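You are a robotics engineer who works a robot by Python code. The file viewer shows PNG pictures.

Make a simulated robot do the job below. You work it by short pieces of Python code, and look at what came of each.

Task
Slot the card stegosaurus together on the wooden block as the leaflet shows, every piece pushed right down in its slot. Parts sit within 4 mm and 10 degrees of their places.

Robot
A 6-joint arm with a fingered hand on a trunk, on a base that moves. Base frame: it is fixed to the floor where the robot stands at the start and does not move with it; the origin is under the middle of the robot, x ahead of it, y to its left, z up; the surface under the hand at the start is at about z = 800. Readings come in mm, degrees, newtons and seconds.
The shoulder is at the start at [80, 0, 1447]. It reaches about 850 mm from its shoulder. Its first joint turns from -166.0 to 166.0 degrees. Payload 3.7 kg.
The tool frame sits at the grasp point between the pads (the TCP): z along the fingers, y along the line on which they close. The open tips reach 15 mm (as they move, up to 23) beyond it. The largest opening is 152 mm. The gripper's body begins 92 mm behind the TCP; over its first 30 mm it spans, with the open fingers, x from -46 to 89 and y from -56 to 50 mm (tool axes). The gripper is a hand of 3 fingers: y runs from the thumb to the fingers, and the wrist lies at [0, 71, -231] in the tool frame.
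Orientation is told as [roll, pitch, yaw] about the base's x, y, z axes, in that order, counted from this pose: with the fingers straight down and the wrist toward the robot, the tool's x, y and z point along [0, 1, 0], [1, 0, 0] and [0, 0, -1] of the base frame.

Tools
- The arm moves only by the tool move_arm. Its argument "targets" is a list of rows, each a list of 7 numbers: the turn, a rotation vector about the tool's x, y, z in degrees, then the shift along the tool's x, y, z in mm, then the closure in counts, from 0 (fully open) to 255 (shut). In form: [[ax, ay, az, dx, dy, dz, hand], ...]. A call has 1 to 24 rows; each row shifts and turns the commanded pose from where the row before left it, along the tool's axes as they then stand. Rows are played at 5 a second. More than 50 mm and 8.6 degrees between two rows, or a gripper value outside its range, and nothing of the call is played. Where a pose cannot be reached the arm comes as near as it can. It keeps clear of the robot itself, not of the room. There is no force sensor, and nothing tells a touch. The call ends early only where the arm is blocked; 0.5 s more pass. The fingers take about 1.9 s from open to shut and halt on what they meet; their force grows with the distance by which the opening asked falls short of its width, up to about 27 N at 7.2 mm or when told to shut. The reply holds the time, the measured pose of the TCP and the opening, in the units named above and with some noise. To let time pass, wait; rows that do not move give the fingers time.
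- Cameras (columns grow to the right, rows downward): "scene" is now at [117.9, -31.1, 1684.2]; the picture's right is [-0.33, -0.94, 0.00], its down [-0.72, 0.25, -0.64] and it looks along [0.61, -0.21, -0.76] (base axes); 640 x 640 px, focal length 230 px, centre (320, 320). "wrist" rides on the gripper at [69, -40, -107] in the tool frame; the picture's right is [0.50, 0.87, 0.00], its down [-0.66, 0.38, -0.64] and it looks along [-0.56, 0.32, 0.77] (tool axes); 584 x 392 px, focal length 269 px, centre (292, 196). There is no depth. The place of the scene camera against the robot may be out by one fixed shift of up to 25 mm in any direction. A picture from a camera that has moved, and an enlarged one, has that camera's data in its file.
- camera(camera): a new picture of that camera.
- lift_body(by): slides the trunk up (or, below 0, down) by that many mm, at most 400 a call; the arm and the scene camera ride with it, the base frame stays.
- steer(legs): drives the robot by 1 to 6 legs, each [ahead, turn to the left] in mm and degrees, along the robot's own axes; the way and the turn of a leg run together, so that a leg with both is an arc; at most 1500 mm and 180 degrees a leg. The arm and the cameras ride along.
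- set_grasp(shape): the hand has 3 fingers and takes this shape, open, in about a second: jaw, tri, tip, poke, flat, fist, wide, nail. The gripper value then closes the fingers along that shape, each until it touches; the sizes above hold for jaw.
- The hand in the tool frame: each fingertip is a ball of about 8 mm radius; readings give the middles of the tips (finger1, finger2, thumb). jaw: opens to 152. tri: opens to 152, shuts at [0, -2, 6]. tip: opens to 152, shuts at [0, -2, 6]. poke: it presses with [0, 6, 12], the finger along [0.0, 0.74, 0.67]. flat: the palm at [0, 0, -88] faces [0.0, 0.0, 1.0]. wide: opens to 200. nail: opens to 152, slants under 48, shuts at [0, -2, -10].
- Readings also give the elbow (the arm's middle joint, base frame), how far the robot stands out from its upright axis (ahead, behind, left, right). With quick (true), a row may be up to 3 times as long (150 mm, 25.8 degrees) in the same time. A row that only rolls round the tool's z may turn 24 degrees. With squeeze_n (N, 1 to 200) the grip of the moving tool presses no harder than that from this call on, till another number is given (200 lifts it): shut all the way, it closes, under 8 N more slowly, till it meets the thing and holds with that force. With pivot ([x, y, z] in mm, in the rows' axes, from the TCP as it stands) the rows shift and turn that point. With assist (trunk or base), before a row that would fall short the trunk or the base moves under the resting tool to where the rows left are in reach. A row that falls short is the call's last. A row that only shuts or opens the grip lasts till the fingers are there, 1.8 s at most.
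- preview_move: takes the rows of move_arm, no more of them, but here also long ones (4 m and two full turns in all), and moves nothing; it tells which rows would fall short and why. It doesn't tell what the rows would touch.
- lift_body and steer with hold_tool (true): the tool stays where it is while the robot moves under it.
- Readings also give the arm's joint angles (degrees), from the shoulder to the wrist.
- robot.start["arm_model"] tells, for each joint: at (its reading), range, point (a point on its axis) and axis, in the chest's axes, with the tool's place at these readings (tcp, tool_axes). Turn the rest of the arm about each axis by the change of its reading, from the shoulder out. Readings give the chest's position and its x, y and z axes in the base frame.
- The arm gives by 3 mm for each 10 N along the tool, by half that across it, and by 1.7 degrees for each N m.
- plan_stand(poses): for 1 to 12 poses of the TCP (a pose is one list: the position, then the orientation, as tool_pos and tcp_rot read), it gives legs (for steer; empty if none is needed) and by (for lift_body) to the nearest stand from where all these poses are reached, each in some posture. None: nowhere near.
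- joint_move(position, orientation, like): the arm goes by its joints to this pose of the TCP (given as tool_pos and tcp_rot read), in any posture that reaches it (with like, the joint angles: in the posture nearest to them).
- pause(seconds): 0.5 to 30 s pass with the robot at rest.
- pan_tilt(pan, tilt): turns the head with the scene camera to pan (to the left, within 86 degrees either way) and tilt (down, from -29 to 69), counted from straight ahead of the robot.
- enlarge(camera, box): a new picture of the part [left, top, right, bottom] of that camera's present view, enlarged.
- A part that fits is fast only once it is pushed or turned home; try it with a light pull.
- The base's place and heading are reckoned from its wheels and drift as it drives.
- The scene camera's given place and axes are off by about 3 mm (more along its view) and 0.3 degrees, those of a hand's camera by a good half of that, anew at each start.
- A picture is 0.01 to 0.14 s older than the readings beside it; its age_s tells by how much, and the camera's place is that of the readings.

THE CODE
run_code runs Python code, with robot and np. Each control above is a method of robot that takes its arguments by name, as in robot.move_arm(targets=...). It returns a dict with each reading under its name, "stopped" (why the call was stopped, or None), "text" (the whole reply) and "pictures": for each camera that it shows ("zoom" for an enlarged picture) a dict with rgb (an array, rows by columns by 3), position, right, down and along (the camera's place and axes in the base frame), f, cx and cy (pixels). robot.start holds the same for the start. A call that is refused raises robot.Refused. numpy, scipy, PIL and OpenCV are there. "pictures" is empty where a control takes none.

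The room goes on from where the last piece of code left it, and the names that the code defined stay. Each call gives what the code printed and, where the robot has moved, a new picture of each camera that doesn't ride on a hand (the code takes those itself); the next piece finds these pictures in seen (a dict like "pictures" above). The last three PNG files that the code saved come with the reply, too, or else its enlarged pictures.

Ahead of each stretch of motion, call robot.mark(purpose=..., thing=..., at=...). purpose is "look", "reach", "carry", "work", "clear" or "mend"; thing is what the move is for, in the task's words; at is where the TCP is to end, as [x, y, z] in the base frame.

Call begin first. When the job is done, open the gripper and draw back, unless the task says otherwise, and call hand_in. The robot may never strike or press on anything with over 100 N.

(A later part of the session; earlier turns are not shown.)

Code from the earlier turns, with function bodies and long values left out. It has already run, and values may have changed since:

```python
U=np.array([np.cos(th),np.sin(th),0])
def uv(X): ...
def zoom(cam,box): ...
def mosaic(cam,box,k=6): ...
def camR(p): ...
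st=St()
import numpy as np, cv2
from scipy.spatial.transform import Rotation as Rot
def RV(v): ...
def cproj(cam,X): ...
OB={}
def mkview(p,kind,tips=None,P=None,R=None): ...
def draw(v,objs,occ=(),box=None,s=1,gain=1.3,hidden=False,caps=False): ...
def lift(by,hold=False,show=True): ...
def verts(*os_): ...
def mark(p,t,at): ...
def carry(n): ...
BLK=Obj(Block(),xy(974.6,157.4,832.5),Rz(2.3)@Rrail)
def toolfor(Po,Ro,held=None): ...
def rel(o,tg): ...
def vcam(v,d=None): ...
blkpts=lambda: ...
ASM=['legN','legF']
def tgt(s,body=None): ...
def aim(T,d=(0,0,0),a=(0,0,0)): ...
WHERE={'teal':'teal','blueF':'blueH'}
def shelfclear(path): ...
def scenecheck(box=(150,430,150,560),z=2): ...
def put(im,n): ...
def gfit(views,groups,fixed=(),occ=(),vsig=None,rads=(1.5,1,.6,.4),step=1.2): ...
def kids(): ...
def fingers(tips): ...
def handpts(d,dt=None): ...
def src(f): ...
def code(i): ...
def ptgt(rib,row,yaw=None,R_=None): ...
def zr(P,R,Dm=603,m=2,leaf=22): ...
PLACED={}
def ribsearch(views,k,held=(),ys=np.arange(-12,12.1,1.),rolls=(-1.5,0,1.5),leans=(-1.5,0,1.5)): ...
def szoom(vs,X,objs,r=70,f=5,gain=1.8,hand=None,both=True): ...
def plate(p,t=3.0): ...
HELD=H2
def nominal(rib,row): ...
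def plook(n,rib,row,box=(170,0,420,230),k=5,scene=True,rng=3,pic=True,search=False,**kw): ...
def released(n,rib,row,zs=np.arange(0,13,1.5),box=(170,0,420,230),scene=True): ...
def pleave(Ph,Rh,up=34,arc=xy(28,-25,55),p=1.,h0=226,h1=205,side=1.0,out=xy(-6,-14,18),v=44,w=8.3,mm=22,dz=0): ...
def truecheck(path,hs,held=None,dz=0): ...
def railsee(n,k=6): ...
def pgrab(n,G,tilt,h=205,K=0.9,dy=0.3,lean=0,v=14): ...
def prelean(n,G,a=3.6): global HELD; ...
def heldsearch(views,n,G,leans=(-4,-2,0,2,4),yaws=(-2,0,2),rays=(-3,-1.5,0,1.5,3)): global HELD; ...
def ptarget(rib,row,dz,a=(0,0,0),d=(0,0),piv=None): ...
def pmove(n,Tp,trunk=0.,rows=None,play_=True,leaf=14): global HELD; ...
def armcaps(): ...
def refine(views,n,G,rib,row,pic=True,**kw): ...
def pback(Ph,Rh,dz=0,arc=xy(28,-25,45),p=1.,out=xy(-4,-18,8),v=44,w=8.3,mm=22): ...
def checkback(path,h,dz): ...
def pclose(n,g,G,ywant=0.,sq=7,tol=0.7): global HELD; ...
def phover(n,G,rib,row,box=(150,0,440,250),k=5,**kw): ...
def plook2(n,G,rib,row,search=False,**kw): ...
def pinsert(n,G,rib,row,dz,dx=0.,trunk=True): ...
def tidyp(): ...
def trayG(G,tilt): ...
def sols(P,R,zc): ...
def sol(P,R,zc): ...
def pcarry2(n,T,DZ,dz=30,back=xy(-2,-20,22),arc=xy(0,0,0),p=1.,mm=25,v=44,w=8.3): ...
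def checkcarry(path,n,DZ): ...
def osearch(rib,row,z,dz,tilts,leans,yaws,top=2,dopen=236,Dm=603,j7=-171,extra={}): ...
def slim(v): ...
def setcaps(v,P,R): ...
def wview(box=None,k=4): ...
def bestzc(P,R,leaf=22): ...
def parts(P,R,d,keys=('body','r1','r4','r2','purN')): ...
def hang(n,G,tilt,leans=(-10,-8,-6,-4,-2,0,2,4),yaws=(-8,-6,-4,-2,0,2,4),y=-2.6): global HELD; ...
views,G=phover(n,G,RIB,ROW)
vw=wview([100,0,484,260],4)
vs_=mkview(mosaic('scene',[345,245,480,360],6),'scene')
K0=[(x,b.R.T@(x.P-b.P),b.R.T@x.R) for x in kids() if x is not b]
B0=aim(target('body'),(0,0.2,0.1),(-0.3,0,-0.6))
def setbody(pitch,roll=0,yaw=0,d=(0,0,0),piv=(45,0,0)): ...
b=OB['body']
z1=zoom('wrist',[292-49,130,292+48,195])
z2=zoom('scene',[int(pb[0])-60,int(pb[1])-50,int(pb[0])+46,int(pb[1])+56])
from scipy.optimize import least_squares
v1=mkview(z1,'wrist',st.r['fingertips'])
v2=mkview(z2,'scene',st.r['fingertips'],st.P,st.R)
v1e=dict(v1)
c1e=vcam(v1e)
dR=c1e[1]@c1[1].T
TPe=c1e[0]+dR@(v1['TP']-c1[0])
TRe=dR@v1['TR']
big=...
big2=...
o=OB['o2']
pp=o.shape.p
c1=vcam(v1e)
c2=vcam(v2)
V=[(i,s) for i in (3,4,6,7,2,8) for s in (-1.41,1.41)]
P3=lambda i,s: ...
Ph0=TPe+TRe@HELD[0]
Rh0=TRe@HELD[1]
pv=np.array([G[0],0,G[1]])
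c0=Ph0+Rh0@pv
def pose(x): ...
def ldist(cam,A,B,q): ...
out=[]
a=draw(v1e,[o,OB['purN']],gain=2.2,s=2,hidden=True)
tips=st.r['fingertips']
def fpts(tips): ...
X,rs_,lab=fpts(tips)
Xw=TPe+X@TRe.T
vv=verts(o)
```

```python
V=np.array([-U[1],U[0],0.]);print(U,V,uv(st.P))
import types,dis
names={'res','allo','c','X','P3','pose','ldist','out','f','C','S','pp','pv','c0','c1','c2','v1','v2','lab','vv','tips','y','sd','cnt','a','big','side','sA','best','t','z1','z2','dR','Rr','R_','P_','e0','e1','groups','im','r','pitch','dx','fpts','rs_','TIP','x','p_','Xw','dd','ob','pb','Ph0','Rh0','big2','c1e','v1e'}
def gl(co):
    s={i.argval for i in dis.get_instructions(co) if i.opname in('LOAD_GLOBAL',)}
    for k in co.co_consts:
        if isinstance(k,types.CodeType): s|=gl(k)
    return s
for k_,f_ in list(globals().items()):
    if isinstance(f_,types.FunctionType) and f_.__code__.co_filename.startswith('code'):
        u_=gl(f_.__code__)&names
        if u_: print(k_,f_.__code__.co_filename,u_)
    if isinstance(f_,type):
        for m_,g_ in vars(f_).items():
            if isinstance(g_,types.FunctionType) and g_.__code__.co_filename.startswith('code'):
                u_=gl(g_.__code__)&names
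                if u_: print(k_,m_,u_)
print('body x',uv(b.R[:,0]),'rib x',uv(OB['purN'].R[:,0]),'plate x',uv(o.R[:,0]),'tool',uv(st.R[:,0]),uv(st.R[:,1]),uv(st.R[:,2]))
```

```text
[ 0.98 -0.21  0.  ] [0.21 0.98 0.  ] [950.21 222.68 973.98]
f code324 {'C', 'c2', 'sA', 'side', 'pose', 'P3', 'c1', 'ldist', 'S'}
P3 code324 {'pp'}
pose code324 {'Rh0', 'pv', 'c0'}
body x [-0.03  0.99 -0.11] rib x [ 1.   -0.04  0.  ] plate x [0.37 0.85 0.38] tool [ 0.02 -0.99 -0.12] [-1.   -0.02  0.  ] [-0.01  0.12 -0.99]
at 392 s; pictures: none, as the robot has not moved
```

```python
HELD=(TRe.T@(o.P-TPe),TRe.T@o.R)
mark('mend','orange plate',st.P+[0,0,6])
lift(6)
vw2=wview([100,0,484,260],4)
print(st.r['fingertips'])
put(draw(vw2,[],gain=1.6),'a.png')
```

```text
t 393.0 P [950.3  224.38 976.39] P-cmd [ 4.01 -3.    1.02] rot-cmd [0.6  0.67 0.01] w 2.6 tips [[6.9, 4.2, 5.0], [-9.4, 5.5, 5.0], [0.4, -7.2, 5.8]] q [-19.1, 70.6, 0.0, 31.4, -8.1, -62.5, -157.0] chest [ 241.95  -13.81 1265.9 ]
[[6.9, 4.2, 5.0], [-9.4, 5.5, 5.0], [0.4, -7.2, 5.8]]
at 393 s; pictures: scene, a.png
```

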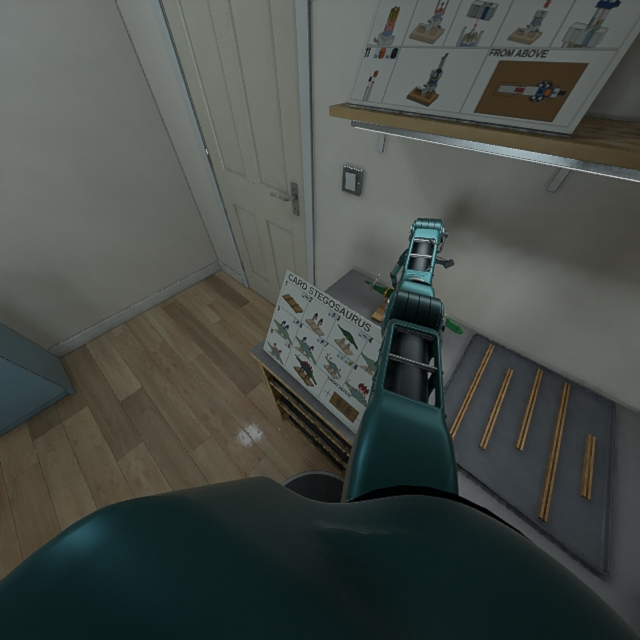

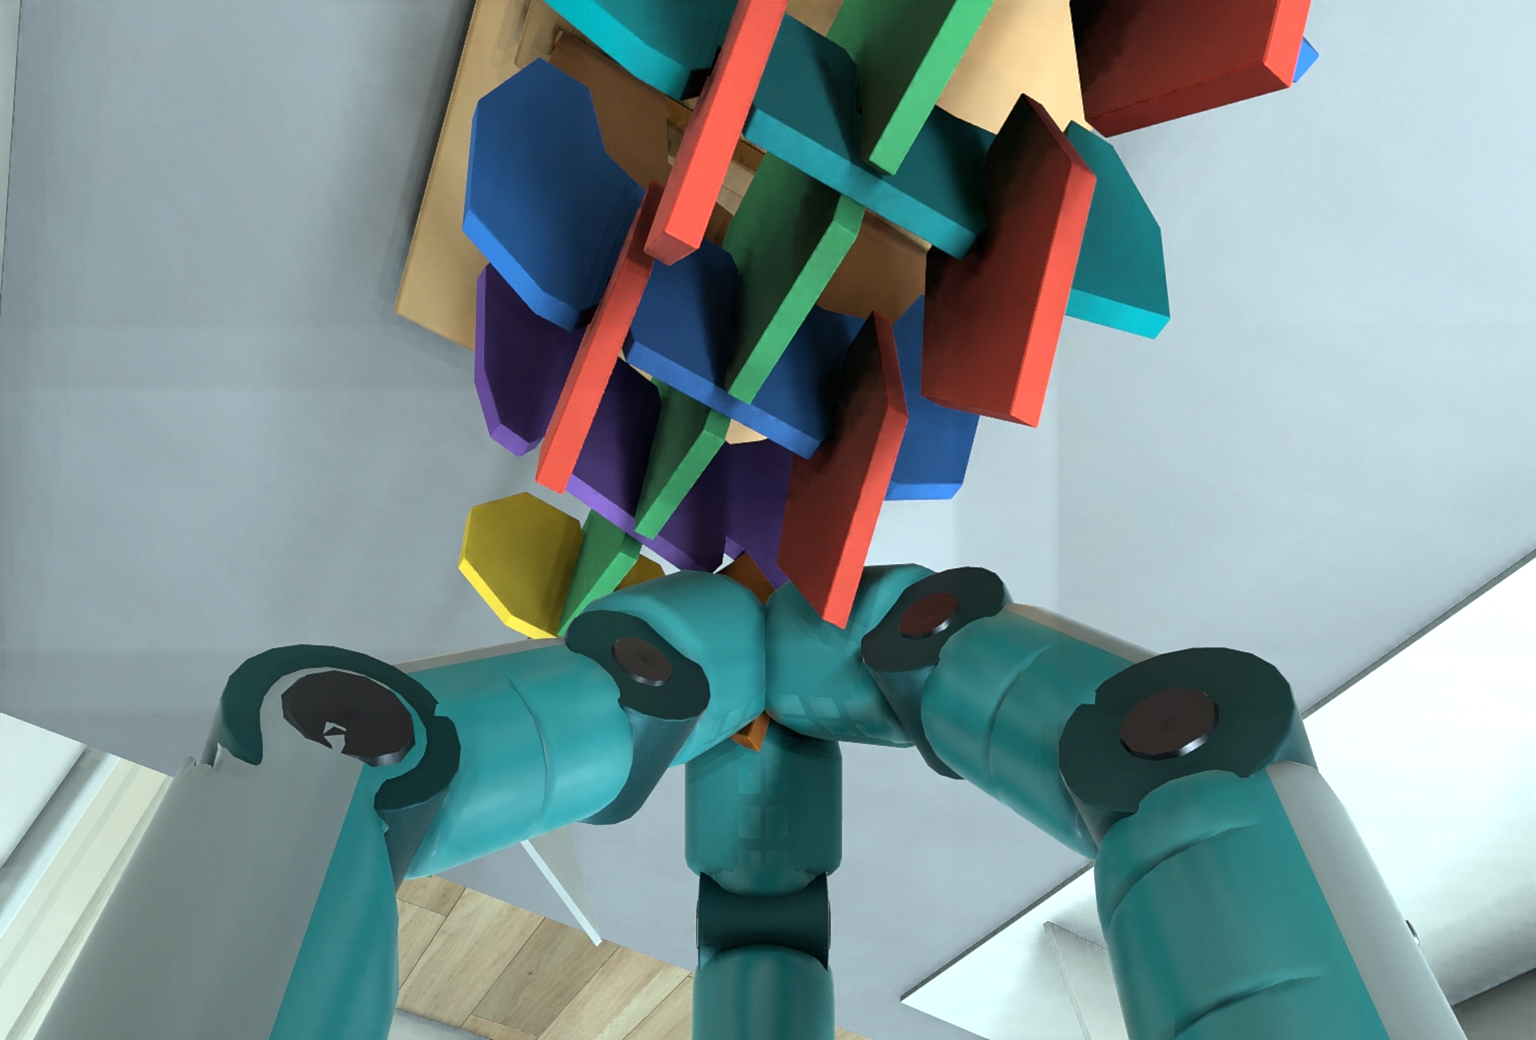

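```python
def setkids():
    for x,p_,R_ in K0: x.P,x.R=b.P+b.R@p_,b.R@R_
def bodyrel(): return np.degrees(Rot.from_matrix(B0[1].T@b.R).as_rotvec()).round(1),(B0[1].T@(b.P+b.R@[45,0,0]-B0[0])-[45,0,0]).round(1)
def sview():
    cam=vcam(vs_);Xs=np.array(list(blkpts())+list(verts(b)+[0,0,60])+list(verts(b)))
    p=robot.camera(camera='scene')['pictures']['scene'];q=cproj((np.array(p['position']),camR(p),p['f'],p['cx'],p['cy']),Xs) if len(cam)==5 else None
    lo,hi=q.min(0)-4,q.max(0)+4
    v=mkview(mosaic('scene',[lo[0],lo[1],hi[0],hi[1]],6),'scene',st.r['fingertips'],st.P,st.R);v['e']=vs_['e'].copy();return v
print(len(vcam(vs_)))
vs2=sview()
def tipfit(views,pitches,e0):
    res=[];allo=[OB[k] for k in ASM];e1=views[1]['e'].copy()
    for pitch in pitches:
        setbody(pitch,d=(pitch*.3,0,pitch*.2));views[0]['e']=e0.copy();views[1]['e']=e1.copy()
        y,sd,cnt=gfit(views,[(kids(),b.P.copy(),b.R.copy(),[2,1,2,1.5,2,1])],fixed=[BLK,OB['legN'],OB['legF']],vsig=[[2,2,2,.5,.5,.5],[4,4,3,.3,.3,.5]],rads=(2,1.3,.8,.5))
        res.append((cnt[0],b.P.copy(),b.R.copy(),views[0]['e'].copy(),views[1]['e'].copy()));print(pitch,cnt,*bodyrel())
    res.sort(key=lambda x:-x[0]);_,b.P,b.R,views[0]['e'],views[1]['e']=res[0];setkids()
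    for it in range(2):
        groups=[([OB[k]],OB[k].P.copy(),OB[k].R.copy(),[.5,.5,.5,2,2,2.5]) for k in PLACED if k in ASM]
        groups+=[([OB[k]]+[OB[p] for p,q in PLACED.items() if q[0]==k and p in ASM],OB[k].P.copy(),OB[k].R.copy(),[.3,.3,.3,1,1,2]) for k in ('purN','blueN','teal','blueF','purF')]
        groups+=[(kids(),b.P.copy(),b.R.copy(),[1.5,1,1.5,1,1.5,1])]
        y,sd,cnt=gfit(views,groups,fixed=[BLK,OB['legN'],OB['legF']],vsig=[[2,2,2,.5,.5,.5],[4,4,3,.3,.3,.5]],rads=(1.6,1.1,.7,.5))
        print(cnt,*bodyrel(),views[0]['e'].round(1),views[1]['e'].round(1))
tipfit([vw2,vs2],(0,1.5,3),vw['e'])
put(draw(vw2,[OB[k] for k in ASM],gain=1.5),'a.png')
put(draw(vs2,[OB[k] for k in ASM],gain=1.8,s=1.5),'b.png')
```

```text
5
0 (635, 777) [-1.1 -0.   0.3] [ 1.7 -0.3 -0.5]
1.5 (848, 1040) [-0.7  1.4 -0.6] [ 1.4 -0.2  0.2]
3 (870, 1180) [ 0.1  2.3 -0.6] [1.  0.  0.3]
(1488, 1599) [-0.9  1.9 -0.9] [ 1.5 -0.2 -0. ] [-1.6 -2.3 -0.4  0.4 -0.3 -0.1] [ 0.1 -0.   2.4 -0.1  0.2  0.2]
(1491, 1600) [-1.   1.9 -0.8] [ 1.9 -0.1  0.3] [-1.7 -2.   0.   0.4 -0.3 -0.1] [-0.4 -0.1  2.4 -0.1  0.1  0.3]
at 393 s; pictures: a.png, b.png
```

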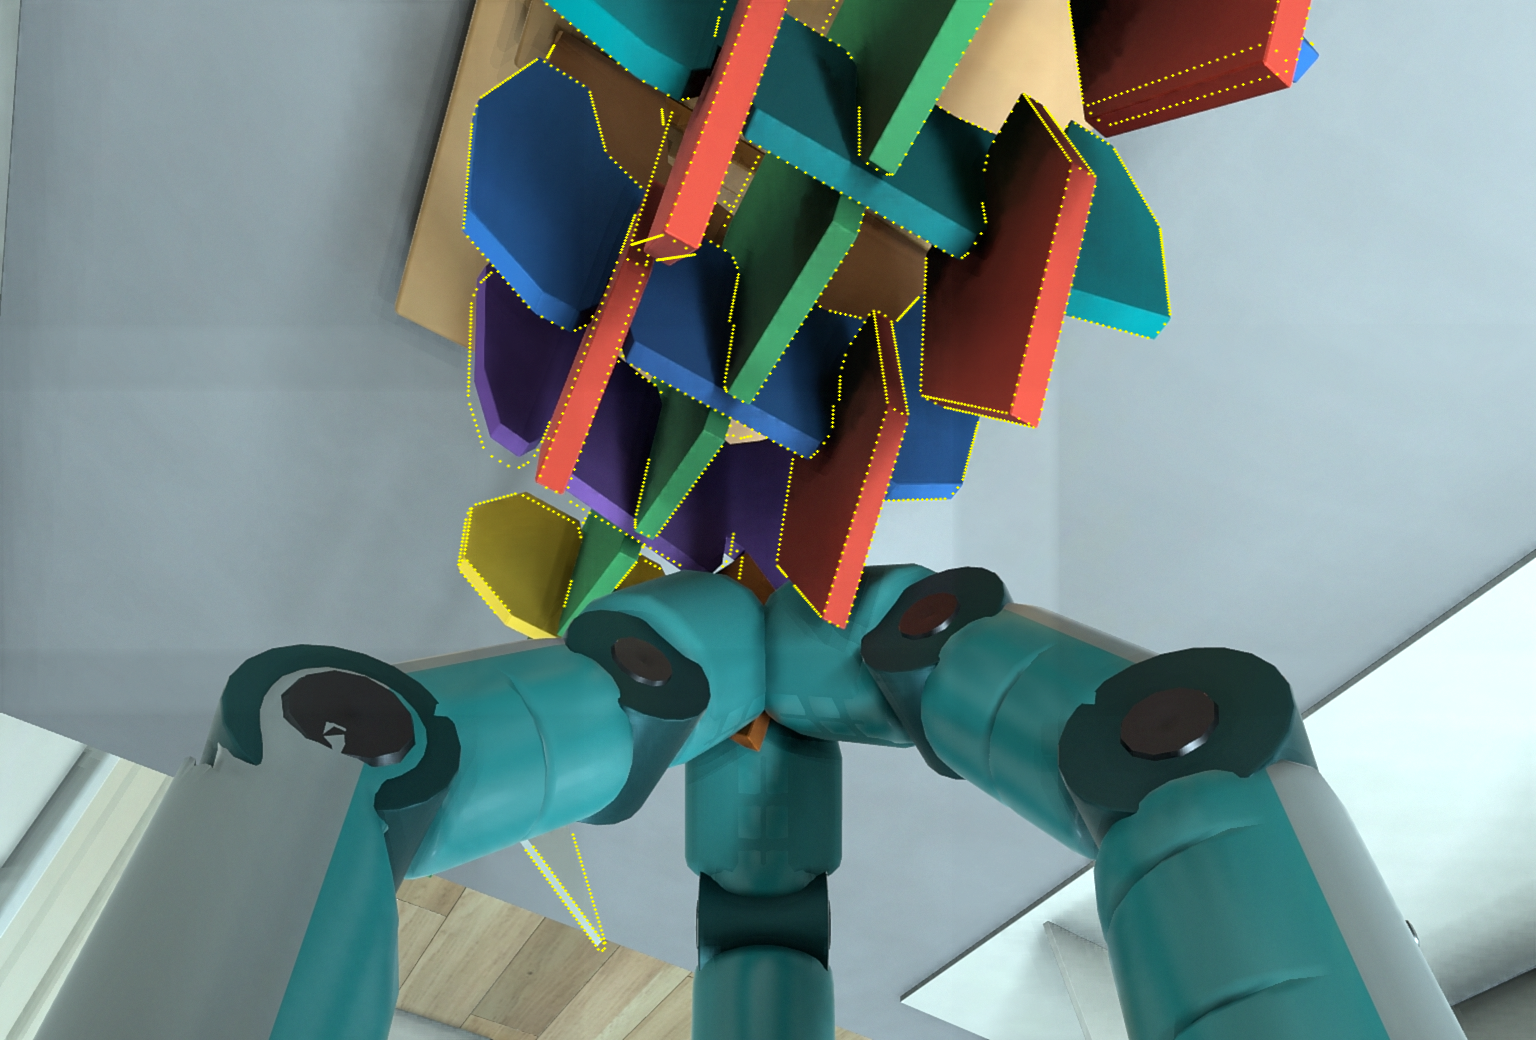

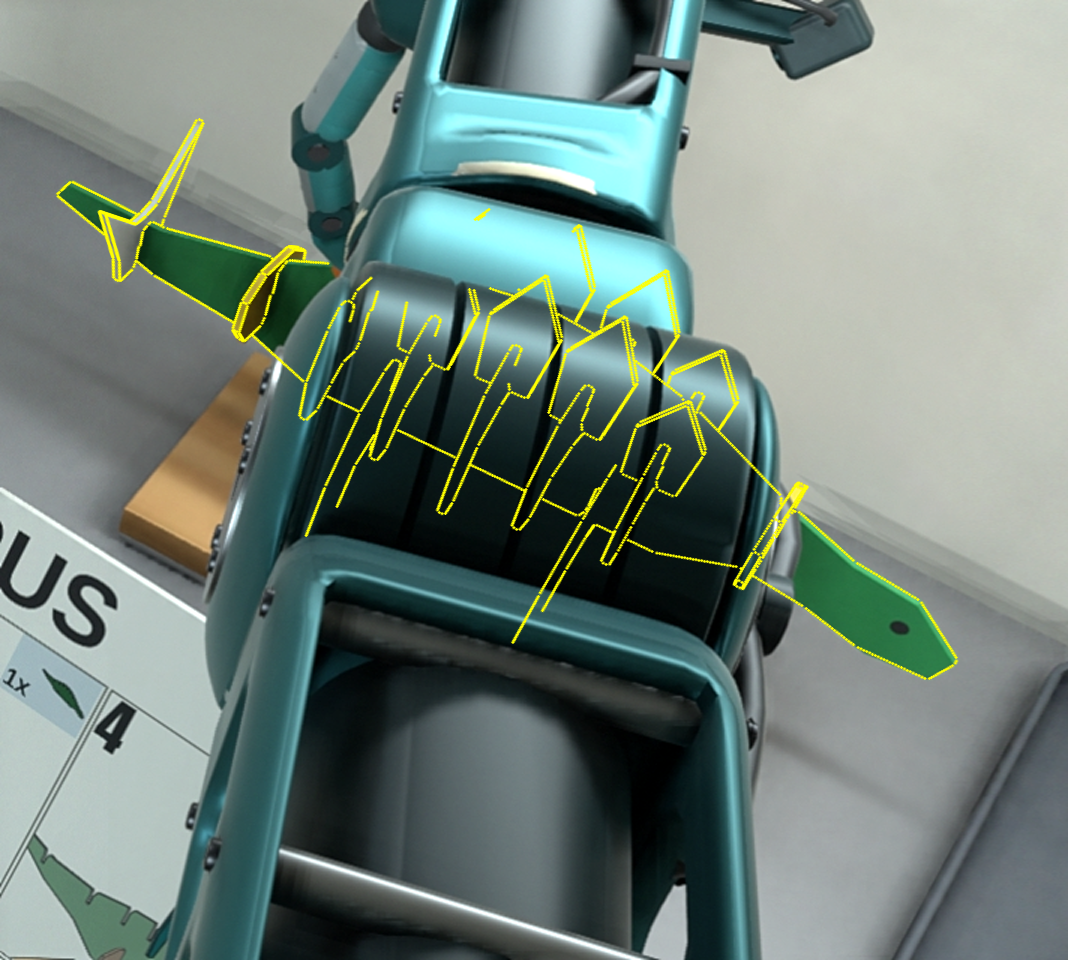

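```python
print([round(shelfclear([(st.P+[0,0,h],st.R)])) for h in (0,16,30,50)])
assert shelfclear([(st.P+[0,0,16],st.R)])>20
mark('mend','orange plate',st.P+[0,0,16])
lift(16)
vw2=wview([100,0,484,260],4);vs2=sview()
put(draw(vw2,[],gain=1.6),'a.png');put(draw(vs2,[],gain=1.8,s=1.5),'b.png')
```

```text
[99, 83, 69, 49]
t 394.0 P [951.23 224.89 991.9 ] P-cmd [ 4.94 -2.48  0.53] rot-cmd [ 0.6   0.68 -0.  ] w 2.4 tips [[6.9, 4.2, 5.0], [-9.0, 5.5, 5.6], [0.4, -7.2, 5.8]] q [-19.1, 70.6, 0.0, 31.1, -8.1, -62.3, -157.0] chest [ 243.27  -14.24 1283.1 ]
at 394 s; pictures: scene, a.png, b.png
```

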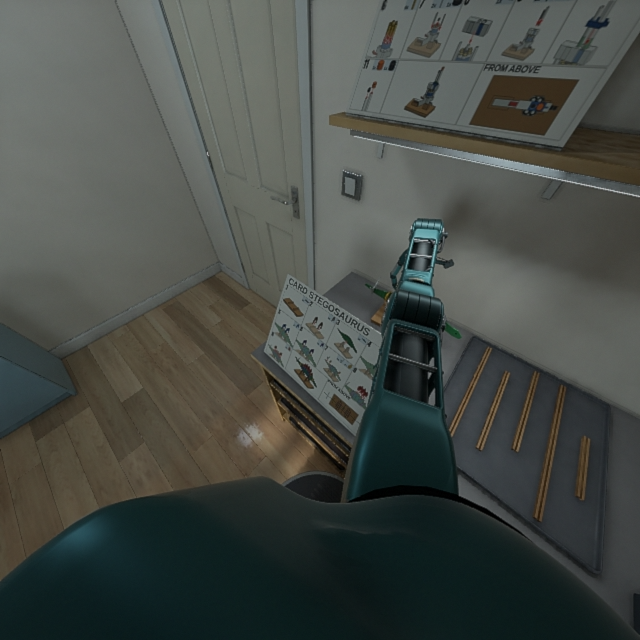

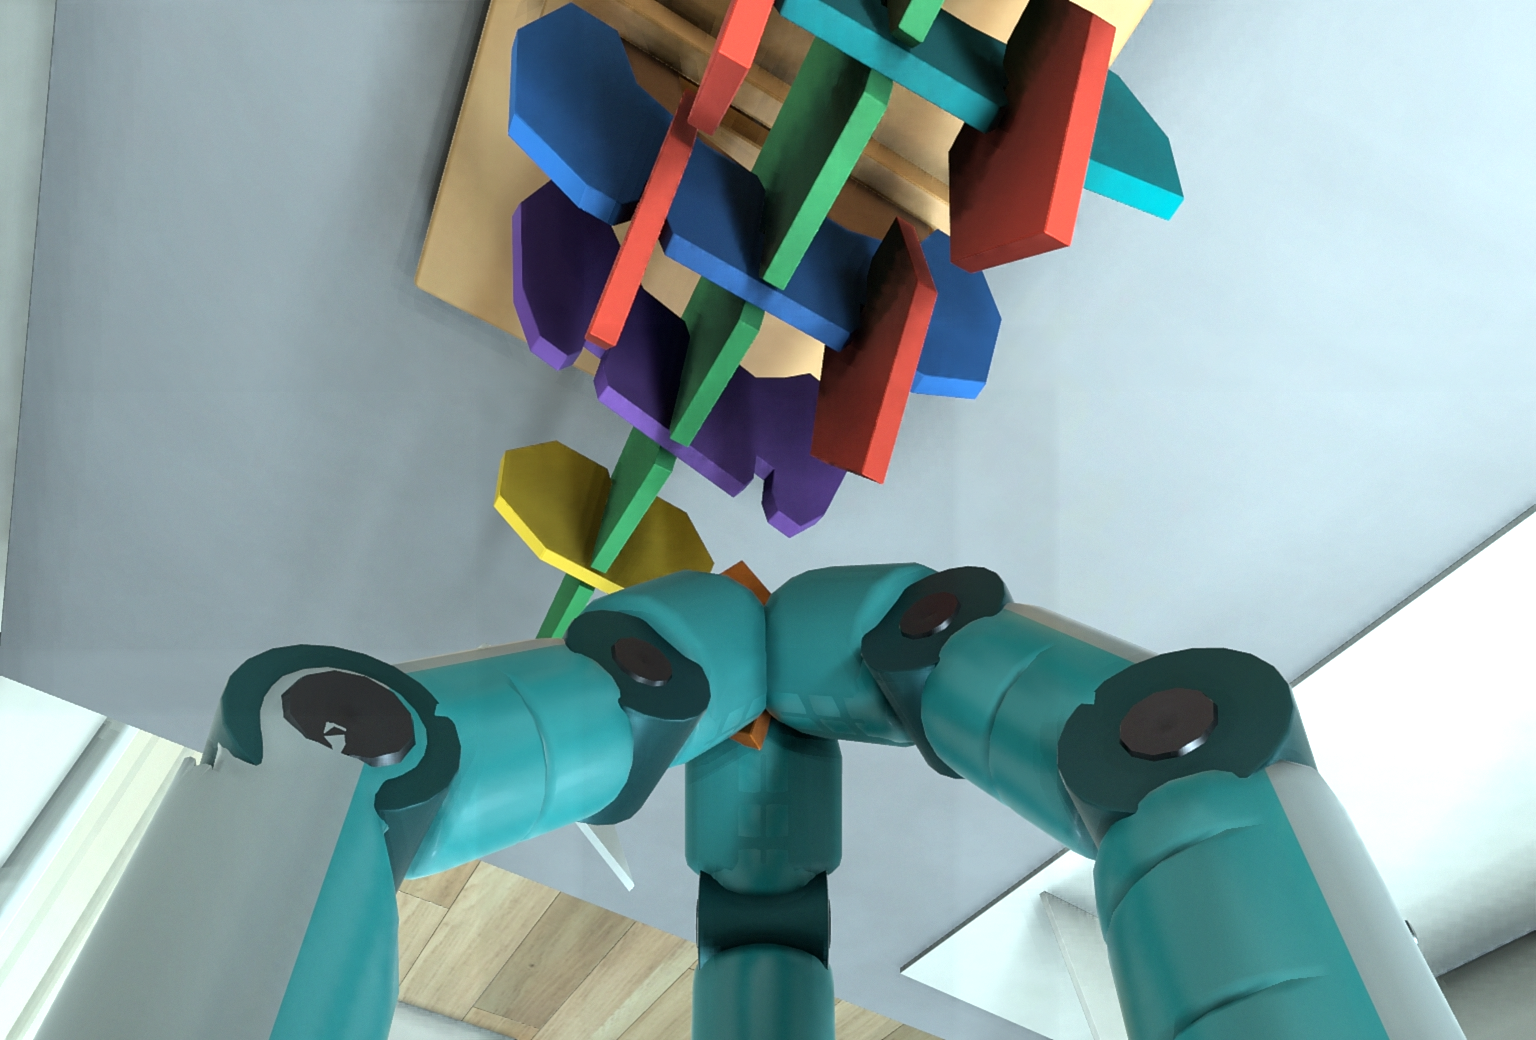

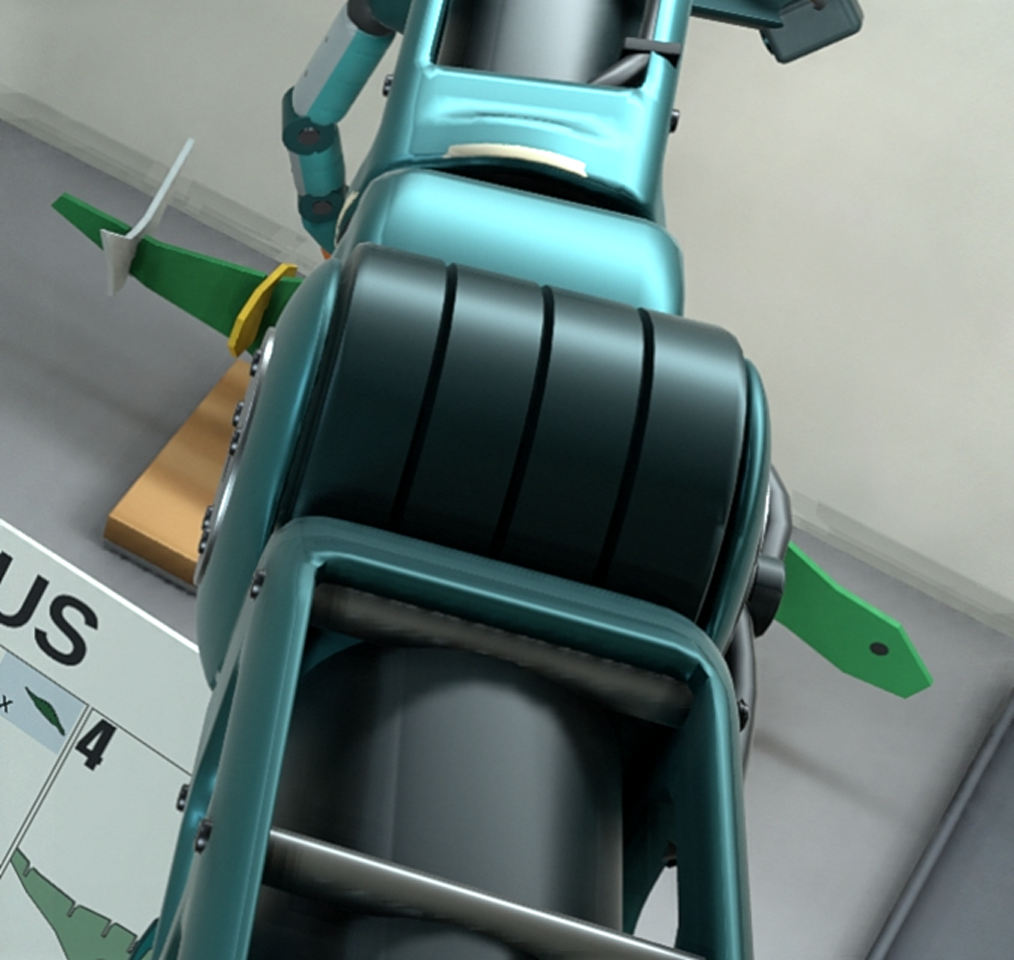

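```python
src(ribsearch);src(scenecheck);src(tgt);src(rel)
tipfit([vw2,vs2],(0,1.2),vw['e'])
put(draw(vw2,[OB[k] for k in ASM],gain=1.5),'a.png')
```

```text
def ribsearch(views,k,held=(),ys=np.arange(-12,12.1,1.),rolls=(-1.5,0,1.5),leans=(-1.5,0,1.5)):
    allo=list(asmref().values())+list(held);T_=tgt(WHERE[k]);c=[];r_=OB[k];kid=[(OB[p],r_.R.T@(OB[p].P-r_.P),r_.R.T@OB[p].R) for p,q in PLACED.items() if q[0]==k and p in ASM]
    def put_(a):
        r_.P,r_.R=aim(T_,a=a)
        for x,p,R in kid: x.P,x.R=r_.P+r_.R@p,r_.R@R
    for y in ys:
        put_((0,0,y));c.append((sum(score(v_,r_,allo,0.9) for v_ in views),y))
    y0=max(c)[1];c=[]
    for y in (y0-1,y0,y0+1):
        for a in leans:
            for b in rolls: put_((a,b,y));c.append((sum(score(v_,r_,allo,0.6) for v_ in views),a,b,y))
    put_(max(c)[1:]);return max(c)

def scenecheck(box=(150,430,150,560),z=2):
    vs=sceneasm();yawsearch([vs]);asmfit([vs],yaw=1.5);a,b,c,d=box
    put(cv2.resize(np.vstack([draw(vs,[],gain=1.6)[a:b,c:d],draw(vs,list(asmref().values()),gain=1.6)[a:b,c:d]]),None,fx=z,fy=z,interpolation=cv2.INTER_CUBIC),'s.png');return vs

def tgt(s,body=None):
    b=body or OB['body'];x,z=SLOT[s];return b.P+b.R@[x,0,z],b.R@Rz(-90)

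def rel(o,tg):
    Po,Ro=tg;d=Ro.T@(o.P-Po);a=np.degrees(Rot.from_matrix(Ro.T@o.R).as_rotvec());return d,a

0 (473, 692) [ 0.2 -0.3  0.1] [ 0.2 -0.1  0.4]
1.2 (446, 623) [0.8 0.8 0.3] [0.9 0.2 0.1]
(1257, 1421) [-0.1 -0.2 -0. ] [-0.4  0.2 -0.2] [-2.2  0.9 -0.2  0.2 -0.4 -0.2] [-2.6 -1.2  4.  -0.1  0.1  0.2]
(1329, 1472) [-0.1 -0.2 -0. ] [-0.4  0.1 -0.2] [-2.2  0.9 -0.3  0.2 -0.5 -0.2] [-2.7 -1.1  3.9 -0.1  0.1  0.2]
at 394 s; pictures: a.png
```

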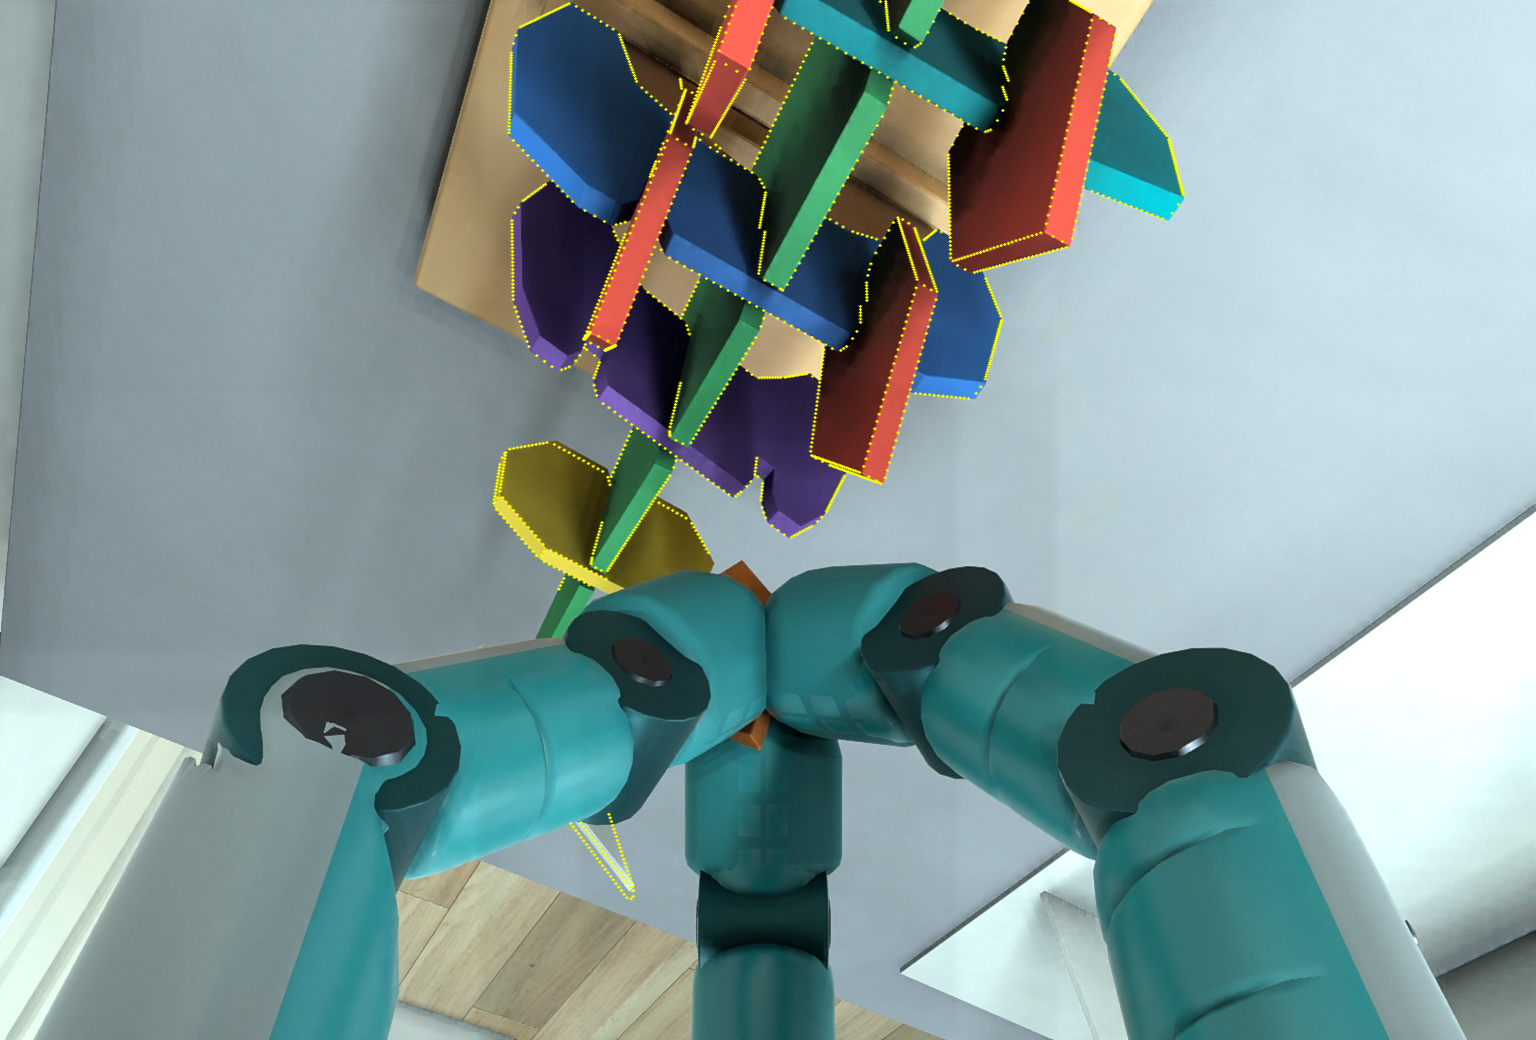

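```python
def report():
    for k in ASM:
        if k in WHERE: d,a=rel(OB[k],tgt(WHERE[k]))
        elif k in PLACED: d,a=rel(OB[k],nominal(*PLACED[k]))
        else: continue
        print(k,d.round(1),a.round(1))
report()
z1=zoom('wrist',[292-49,130,292+48,195]);v1=mkview(z1,'wrist',st.r['fingertips'])
big=cv2.resize(np.clip(z1['rgb'][280:370,210:320]*2.2,0,255).astype(np.uint8),None,fx=7,fy=7,interpolation=cv2.INTER_CUBIC)
big2=cv2.resize(np.clip(z1['rgb'][40:130,200:310]*2.6,0,255).astype(np.uint8),None,fx=7,fy=7,interpolation=cv2.INTER_CUBIC)
put(np.hstack([big,big2]),'a.png')
print(robot.start.keys());print(st.r['text'])
```

```text
teal [-0.1  0.2  0.1] [0.1 0.4 3.1]
blueF [ 0.3 -0.2  0.1] [ 0.   0.2 -3.4]
blueN [0.4 0.  0.5] [0.2 0.3 0.2]
purN [ 0.   0.1 -0. ] [  0.3  -0.  -10.5]
purF [ 0.1 -0.3  0.1] [ 0.3 -0.   1.5]
yelN [-0.   0.1  0.1] [-0.  0. -4.]
spike [-0.   0.1  0.1] [-0.   0.  -1.7]
yelF [0.  0.1 0.1] [-0.   0.  -1.4]
r1 [-0.2 -0.   0.2] [ 0.1 -0.1  0.2]
r4 [ 0.  -0.5  0.6] [-0.1 -0.5 -0.2]
r2 [-1.   0.2  0.2] [-0.   0.1  3.1]
r5 [1.1 0.2 0.2] [-0.2  0.7  1.5]
r3 [ 0.6 -0.2  0.2] [-0.2  0.3 -3.3]
r6 [-1.5  0.   0.2] [ 0.1 -0.3  0.7]
o4 [-0.9  0.1  0.2] [ 0.1 -0.4  3.2]
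o3 [-0.1  0.1  0.2] [-1.  -0.2 -1.4]
dict_keys(['stopped', 'text', 't', 'tool_pos', 'tcp_rot', 'width', 'shape', 'fingertips', 'joint angles', 'elbow', 'trunk travel left (down, up)', 'robot x, y, heading', 'stands out', 'chest position', 'chest axes', 'head pan, tilt', 'pictures', 'arm_model'])
t: 394.0
tool_pos: [976.4, 23.2, 991.9]
tcp_rot: [-6.9, -0.2, 169.0]
width: 2.4
shape: jaw
fingertips: [[6.9, 4.2, 5.0], [-9.0, 5.5, 5.6], [0.4, -7.2, 5.8]]
joint angles: [-19.1, 70.6, 0.0, 31.1, -8.1, -62.3, -157.0]
elbow: [644.4, -29.1, 1203.6]
trunk travel left (down, up): [-644.0, 196.0]
robot x, y, heading: [237.4, -61.6, -10.7]
stands out: [775.0, 268.0, 304.0, 304.0]
chest position: [235.1, -64.1, 1283.1]
chest axes: [[0.9824, -0.1867, -0.0004], [0.1867, 0.9824, -0.0001], [0.0004, 0.0001, 1.0]]
head pan, tilt: [40.0, 50.1]
at 394 s; pictures: a.png
```

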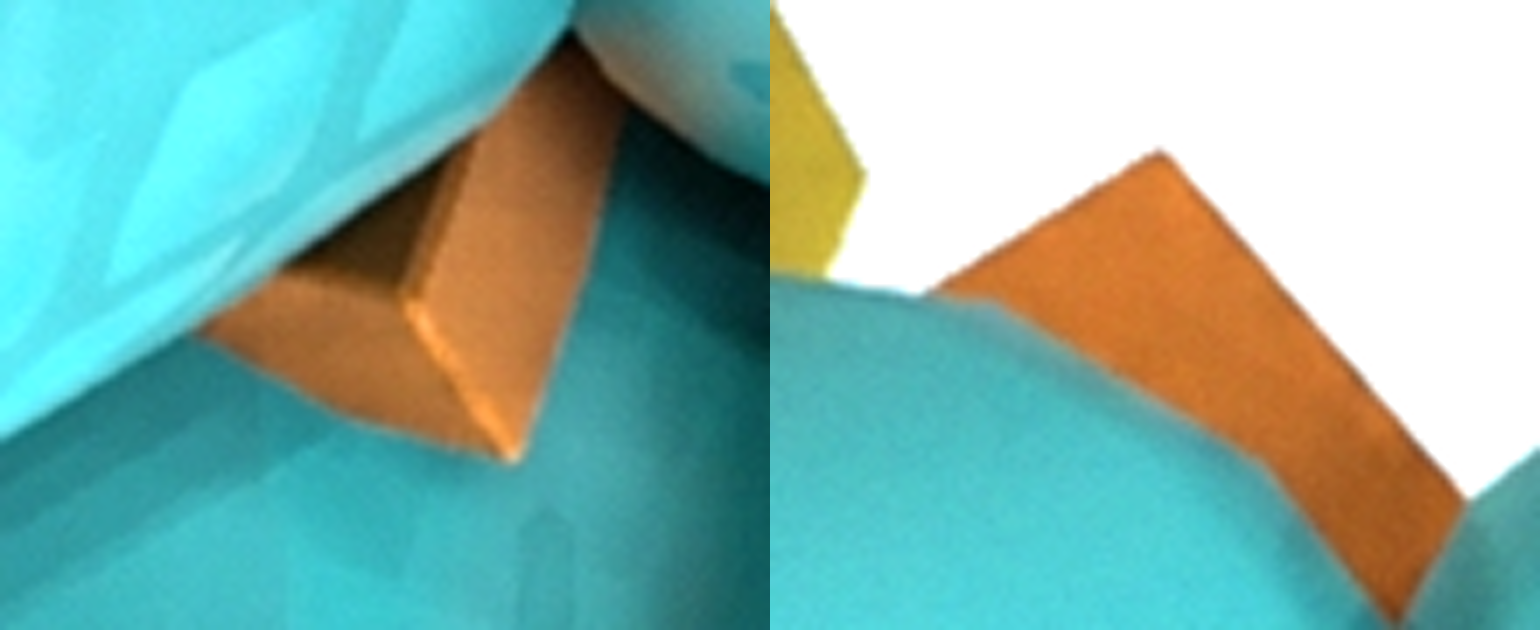

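```python
c1=vcam(v1);TPw,TRw=v1['TP'],v1['TR']
A1=(210+410/7,280+298/7);A2=(210+515/7,280+462/7);E1=(210+625/7,280+115/7);E1b=(210+478/7,280+135/7);E2=(210+275/7,280+275/7)
Cc=(200+(1162-770)/7,40+150/7);Ca=(200+(1467-770)/7,40+498/7);Cb=(200+(925-770)/7,40+293/7)
Ph0=TPw+TRw@HELD[0];Rh0=TRw@HELD[1];c0=Ph0+Rh0@pv
def pose(x):
    R=Rh0@RV(x[3:]);return c0+TRw@x[:3]-R@pv,R
tipw=TPw+np.array(st.r['fingertips'])@TRw.T
for s7 in (-1.41,1.41):
    def f(x):
        P,R=pose(x);W=lambda p:P+R@p;sA=-1.41
        r=list((cproj(c1,W(P3(5,sA)))+0-A1)/1.5)+list((cproj(c1,W(P3(5,-sA)))-A2)/1.5)
        r+=[ldist(c1,W(P3(5,-sA)),W(P3(6,-sA)),E1)/1,ldist(c1,W(P3(5,sA)),W(P3(6,sA)),E1b)/2,ldist(c1,W(P3(5,sA)),W(P3(4,sA)),E2)/2]
        r+=list((cproj(c1,W(P3(7,s7)))-Cc)/.7)+[ldist(c1,W(P3(7,s7)),W(P3(6,s7)),Ca)/.7,ldist(c1,W(P3(7,s7)),W(P3(8,s7)),Cb)/.7]
        r+=list(x[:3]/2)+list(x[3:]/15)
        return np.array(r)
    s_=least_squares(f,np.zeros(6));P_,R_=pose(s_.x);print(s7,round(s_.cost,1),s_.x.round(1),s_.fun.round(1));print(((tipw-P_)@R_).round(1))
    if s7<0: Hn=(TRw.T@(P_-TPw),TRw.T@R_)
print(Hn)
```

```text
-1.41 2.5 [-0.3  1.1  0.3 -1.8  1.  -8.9] [-0.7 -0.  -0.4 -0.1 -1.5  0.9 -0.6 -0.  -0.2 -0.3 -0.  -0.1  0.6  0.1 -0.1  0.1 -0.6]
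[[-11.   -2.4  28.4]
 [  1.1   7.5  25. ]
 [  0.1  -8.3  24.5]]
1.41 1.8 [ 0.9  0.4 -1.2 -5.3  1.  -8.7] [ 0.2  0.5  0.3 -0.2 -0.1  0.8 -0.7  0.3 -0.5 -0.8  0.2  0.5  0.2 -0.6 -0.4  0.1 -0.6]
[[-10.8  -1.1  26.8]
 [  1.3   8.9  23.9]
 [  0.2  -6.8  22.5]]
(array([-8.91, -4.38, 29.73]), array([[-0.81, -0.55,  0.2 ],
       [-0.52,  0.83,  0.17],
       [-0.26,  0.03, -0.97]]))
at 394 s; pictures: none, as the robot has not moved
```

```python
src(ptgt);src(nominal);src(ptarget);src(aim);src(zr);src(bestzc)
HELD=Hn;st.P,st.R=TPw.copy(),TRw.copy();carry('o2')
objs={k:OB[k] for k in ASM}
def tclear(P,R,tips,keys):
    X,r_,lab=fpts(tips);Xw=P+X@R.T
    return {k:round(float((OB[k].shape.sdf3((Xw-OB[k].P)@OB[k].R)-r_).min()),1) for k in keys}
def tipsd(d,dt=None):
    dt=max(d,11.4) if dt is None else dt
    return [[.866*d,.5*d,5.7],[-.866*d,.5*d,5.7],[0,-dt,5.9]]
for name,T in (('as is',ptgt('purN',-1)),('square',nominal('purN',-1))):
  for lean in (-5,0):
    for dz in (8,11):
        Tp=aim(T,a=(lean,0,0));Tp=(Tp[0]+T[1]@[0,0,dz],Tp[1]);P,R=toolfor(*Tp)
        print(name,lean,dz,uv(P).round(0),'z',uv(R[:,2]).round(2),[sol(P,R,zc) for zc in (1200,1250)],tclear(P,R,st.r['fingertips'],('r1','body','blueN','yelN')),tclear(P,R,tipsd(13),('r1',)))
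```

```text
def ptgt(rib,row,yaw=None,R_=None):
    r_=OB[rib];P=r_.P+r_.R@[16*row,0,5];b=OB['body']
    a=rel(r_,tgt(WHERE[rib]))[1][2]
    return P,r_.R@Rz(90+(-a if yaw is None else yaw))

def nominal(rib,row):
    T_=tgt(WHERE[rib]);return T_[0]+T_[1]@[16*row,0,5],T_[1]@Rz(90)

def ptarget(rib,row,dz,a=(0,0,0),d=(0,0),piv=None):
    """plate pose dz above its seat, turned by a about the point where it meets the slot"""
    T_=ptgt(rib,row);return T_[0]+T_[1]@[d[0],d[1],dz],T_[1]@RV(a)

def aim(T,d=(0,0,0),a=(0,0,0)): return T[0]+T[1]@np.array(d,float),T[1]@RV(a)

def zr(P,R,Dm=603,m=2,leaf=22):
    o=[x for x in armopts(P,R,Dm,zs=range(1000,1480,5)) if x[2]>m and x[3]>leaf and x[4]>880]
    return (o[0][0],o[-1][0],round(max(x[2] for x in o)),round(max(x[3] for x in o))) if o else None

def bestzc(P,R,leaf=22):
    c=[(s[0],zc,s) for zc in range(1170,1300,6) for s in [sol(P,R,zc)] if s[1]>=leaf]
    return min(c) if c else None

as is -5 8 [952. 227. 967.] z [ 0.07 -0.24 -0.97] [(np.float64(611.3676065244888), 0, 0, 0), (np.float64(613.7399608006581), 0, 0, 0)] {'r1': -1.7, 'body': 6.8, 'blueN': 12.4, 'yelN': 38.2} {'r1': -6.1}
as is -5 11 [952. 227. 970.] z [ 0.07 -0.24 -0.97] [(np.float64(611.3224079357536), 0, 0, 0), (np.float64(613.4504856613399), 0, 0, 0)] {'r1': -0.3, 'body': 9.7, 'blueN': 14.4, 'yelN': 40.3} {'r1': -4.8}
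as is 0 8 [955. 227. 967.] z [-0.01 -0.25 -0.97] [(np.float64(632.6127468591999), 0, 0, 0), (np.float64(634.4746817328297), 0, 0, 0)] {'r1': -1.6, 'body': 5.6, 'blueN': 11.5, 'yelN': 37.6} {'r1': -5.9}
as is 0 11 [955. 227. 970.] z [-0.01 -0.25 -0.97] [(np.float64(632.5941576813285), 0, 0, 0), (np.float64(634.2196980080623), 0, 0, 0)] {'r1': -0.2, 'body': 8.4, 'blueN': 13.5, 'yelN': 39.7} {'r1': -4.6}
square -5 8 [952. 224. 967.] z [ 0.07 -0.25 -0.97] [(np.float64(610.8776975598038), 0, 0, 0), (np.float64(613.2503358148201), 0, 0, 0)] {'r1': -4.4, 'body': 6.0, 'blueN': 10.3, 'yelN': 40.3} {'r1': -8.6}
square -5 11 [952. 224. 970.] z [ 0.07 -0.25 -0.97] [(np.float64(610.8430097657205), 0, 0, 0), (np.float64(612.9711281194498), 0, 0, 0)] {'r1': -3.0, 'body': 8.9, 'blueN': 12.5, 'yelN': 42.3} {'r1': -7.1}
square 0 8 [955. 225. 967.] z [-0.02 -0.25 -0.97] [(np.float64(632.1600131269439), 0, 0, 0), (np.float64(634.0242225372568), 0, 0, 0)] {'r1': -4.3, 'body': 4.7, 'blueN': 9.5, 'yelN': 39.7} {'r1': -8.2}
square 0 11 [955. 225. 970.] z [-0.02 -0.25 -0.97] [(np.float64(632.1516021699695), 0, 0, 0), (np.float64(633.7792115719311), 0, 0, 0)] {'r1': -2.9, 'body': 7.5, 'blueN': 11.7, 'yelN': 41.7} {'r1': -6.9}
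at 394 s; pictures: none, as the robot has not moved
```

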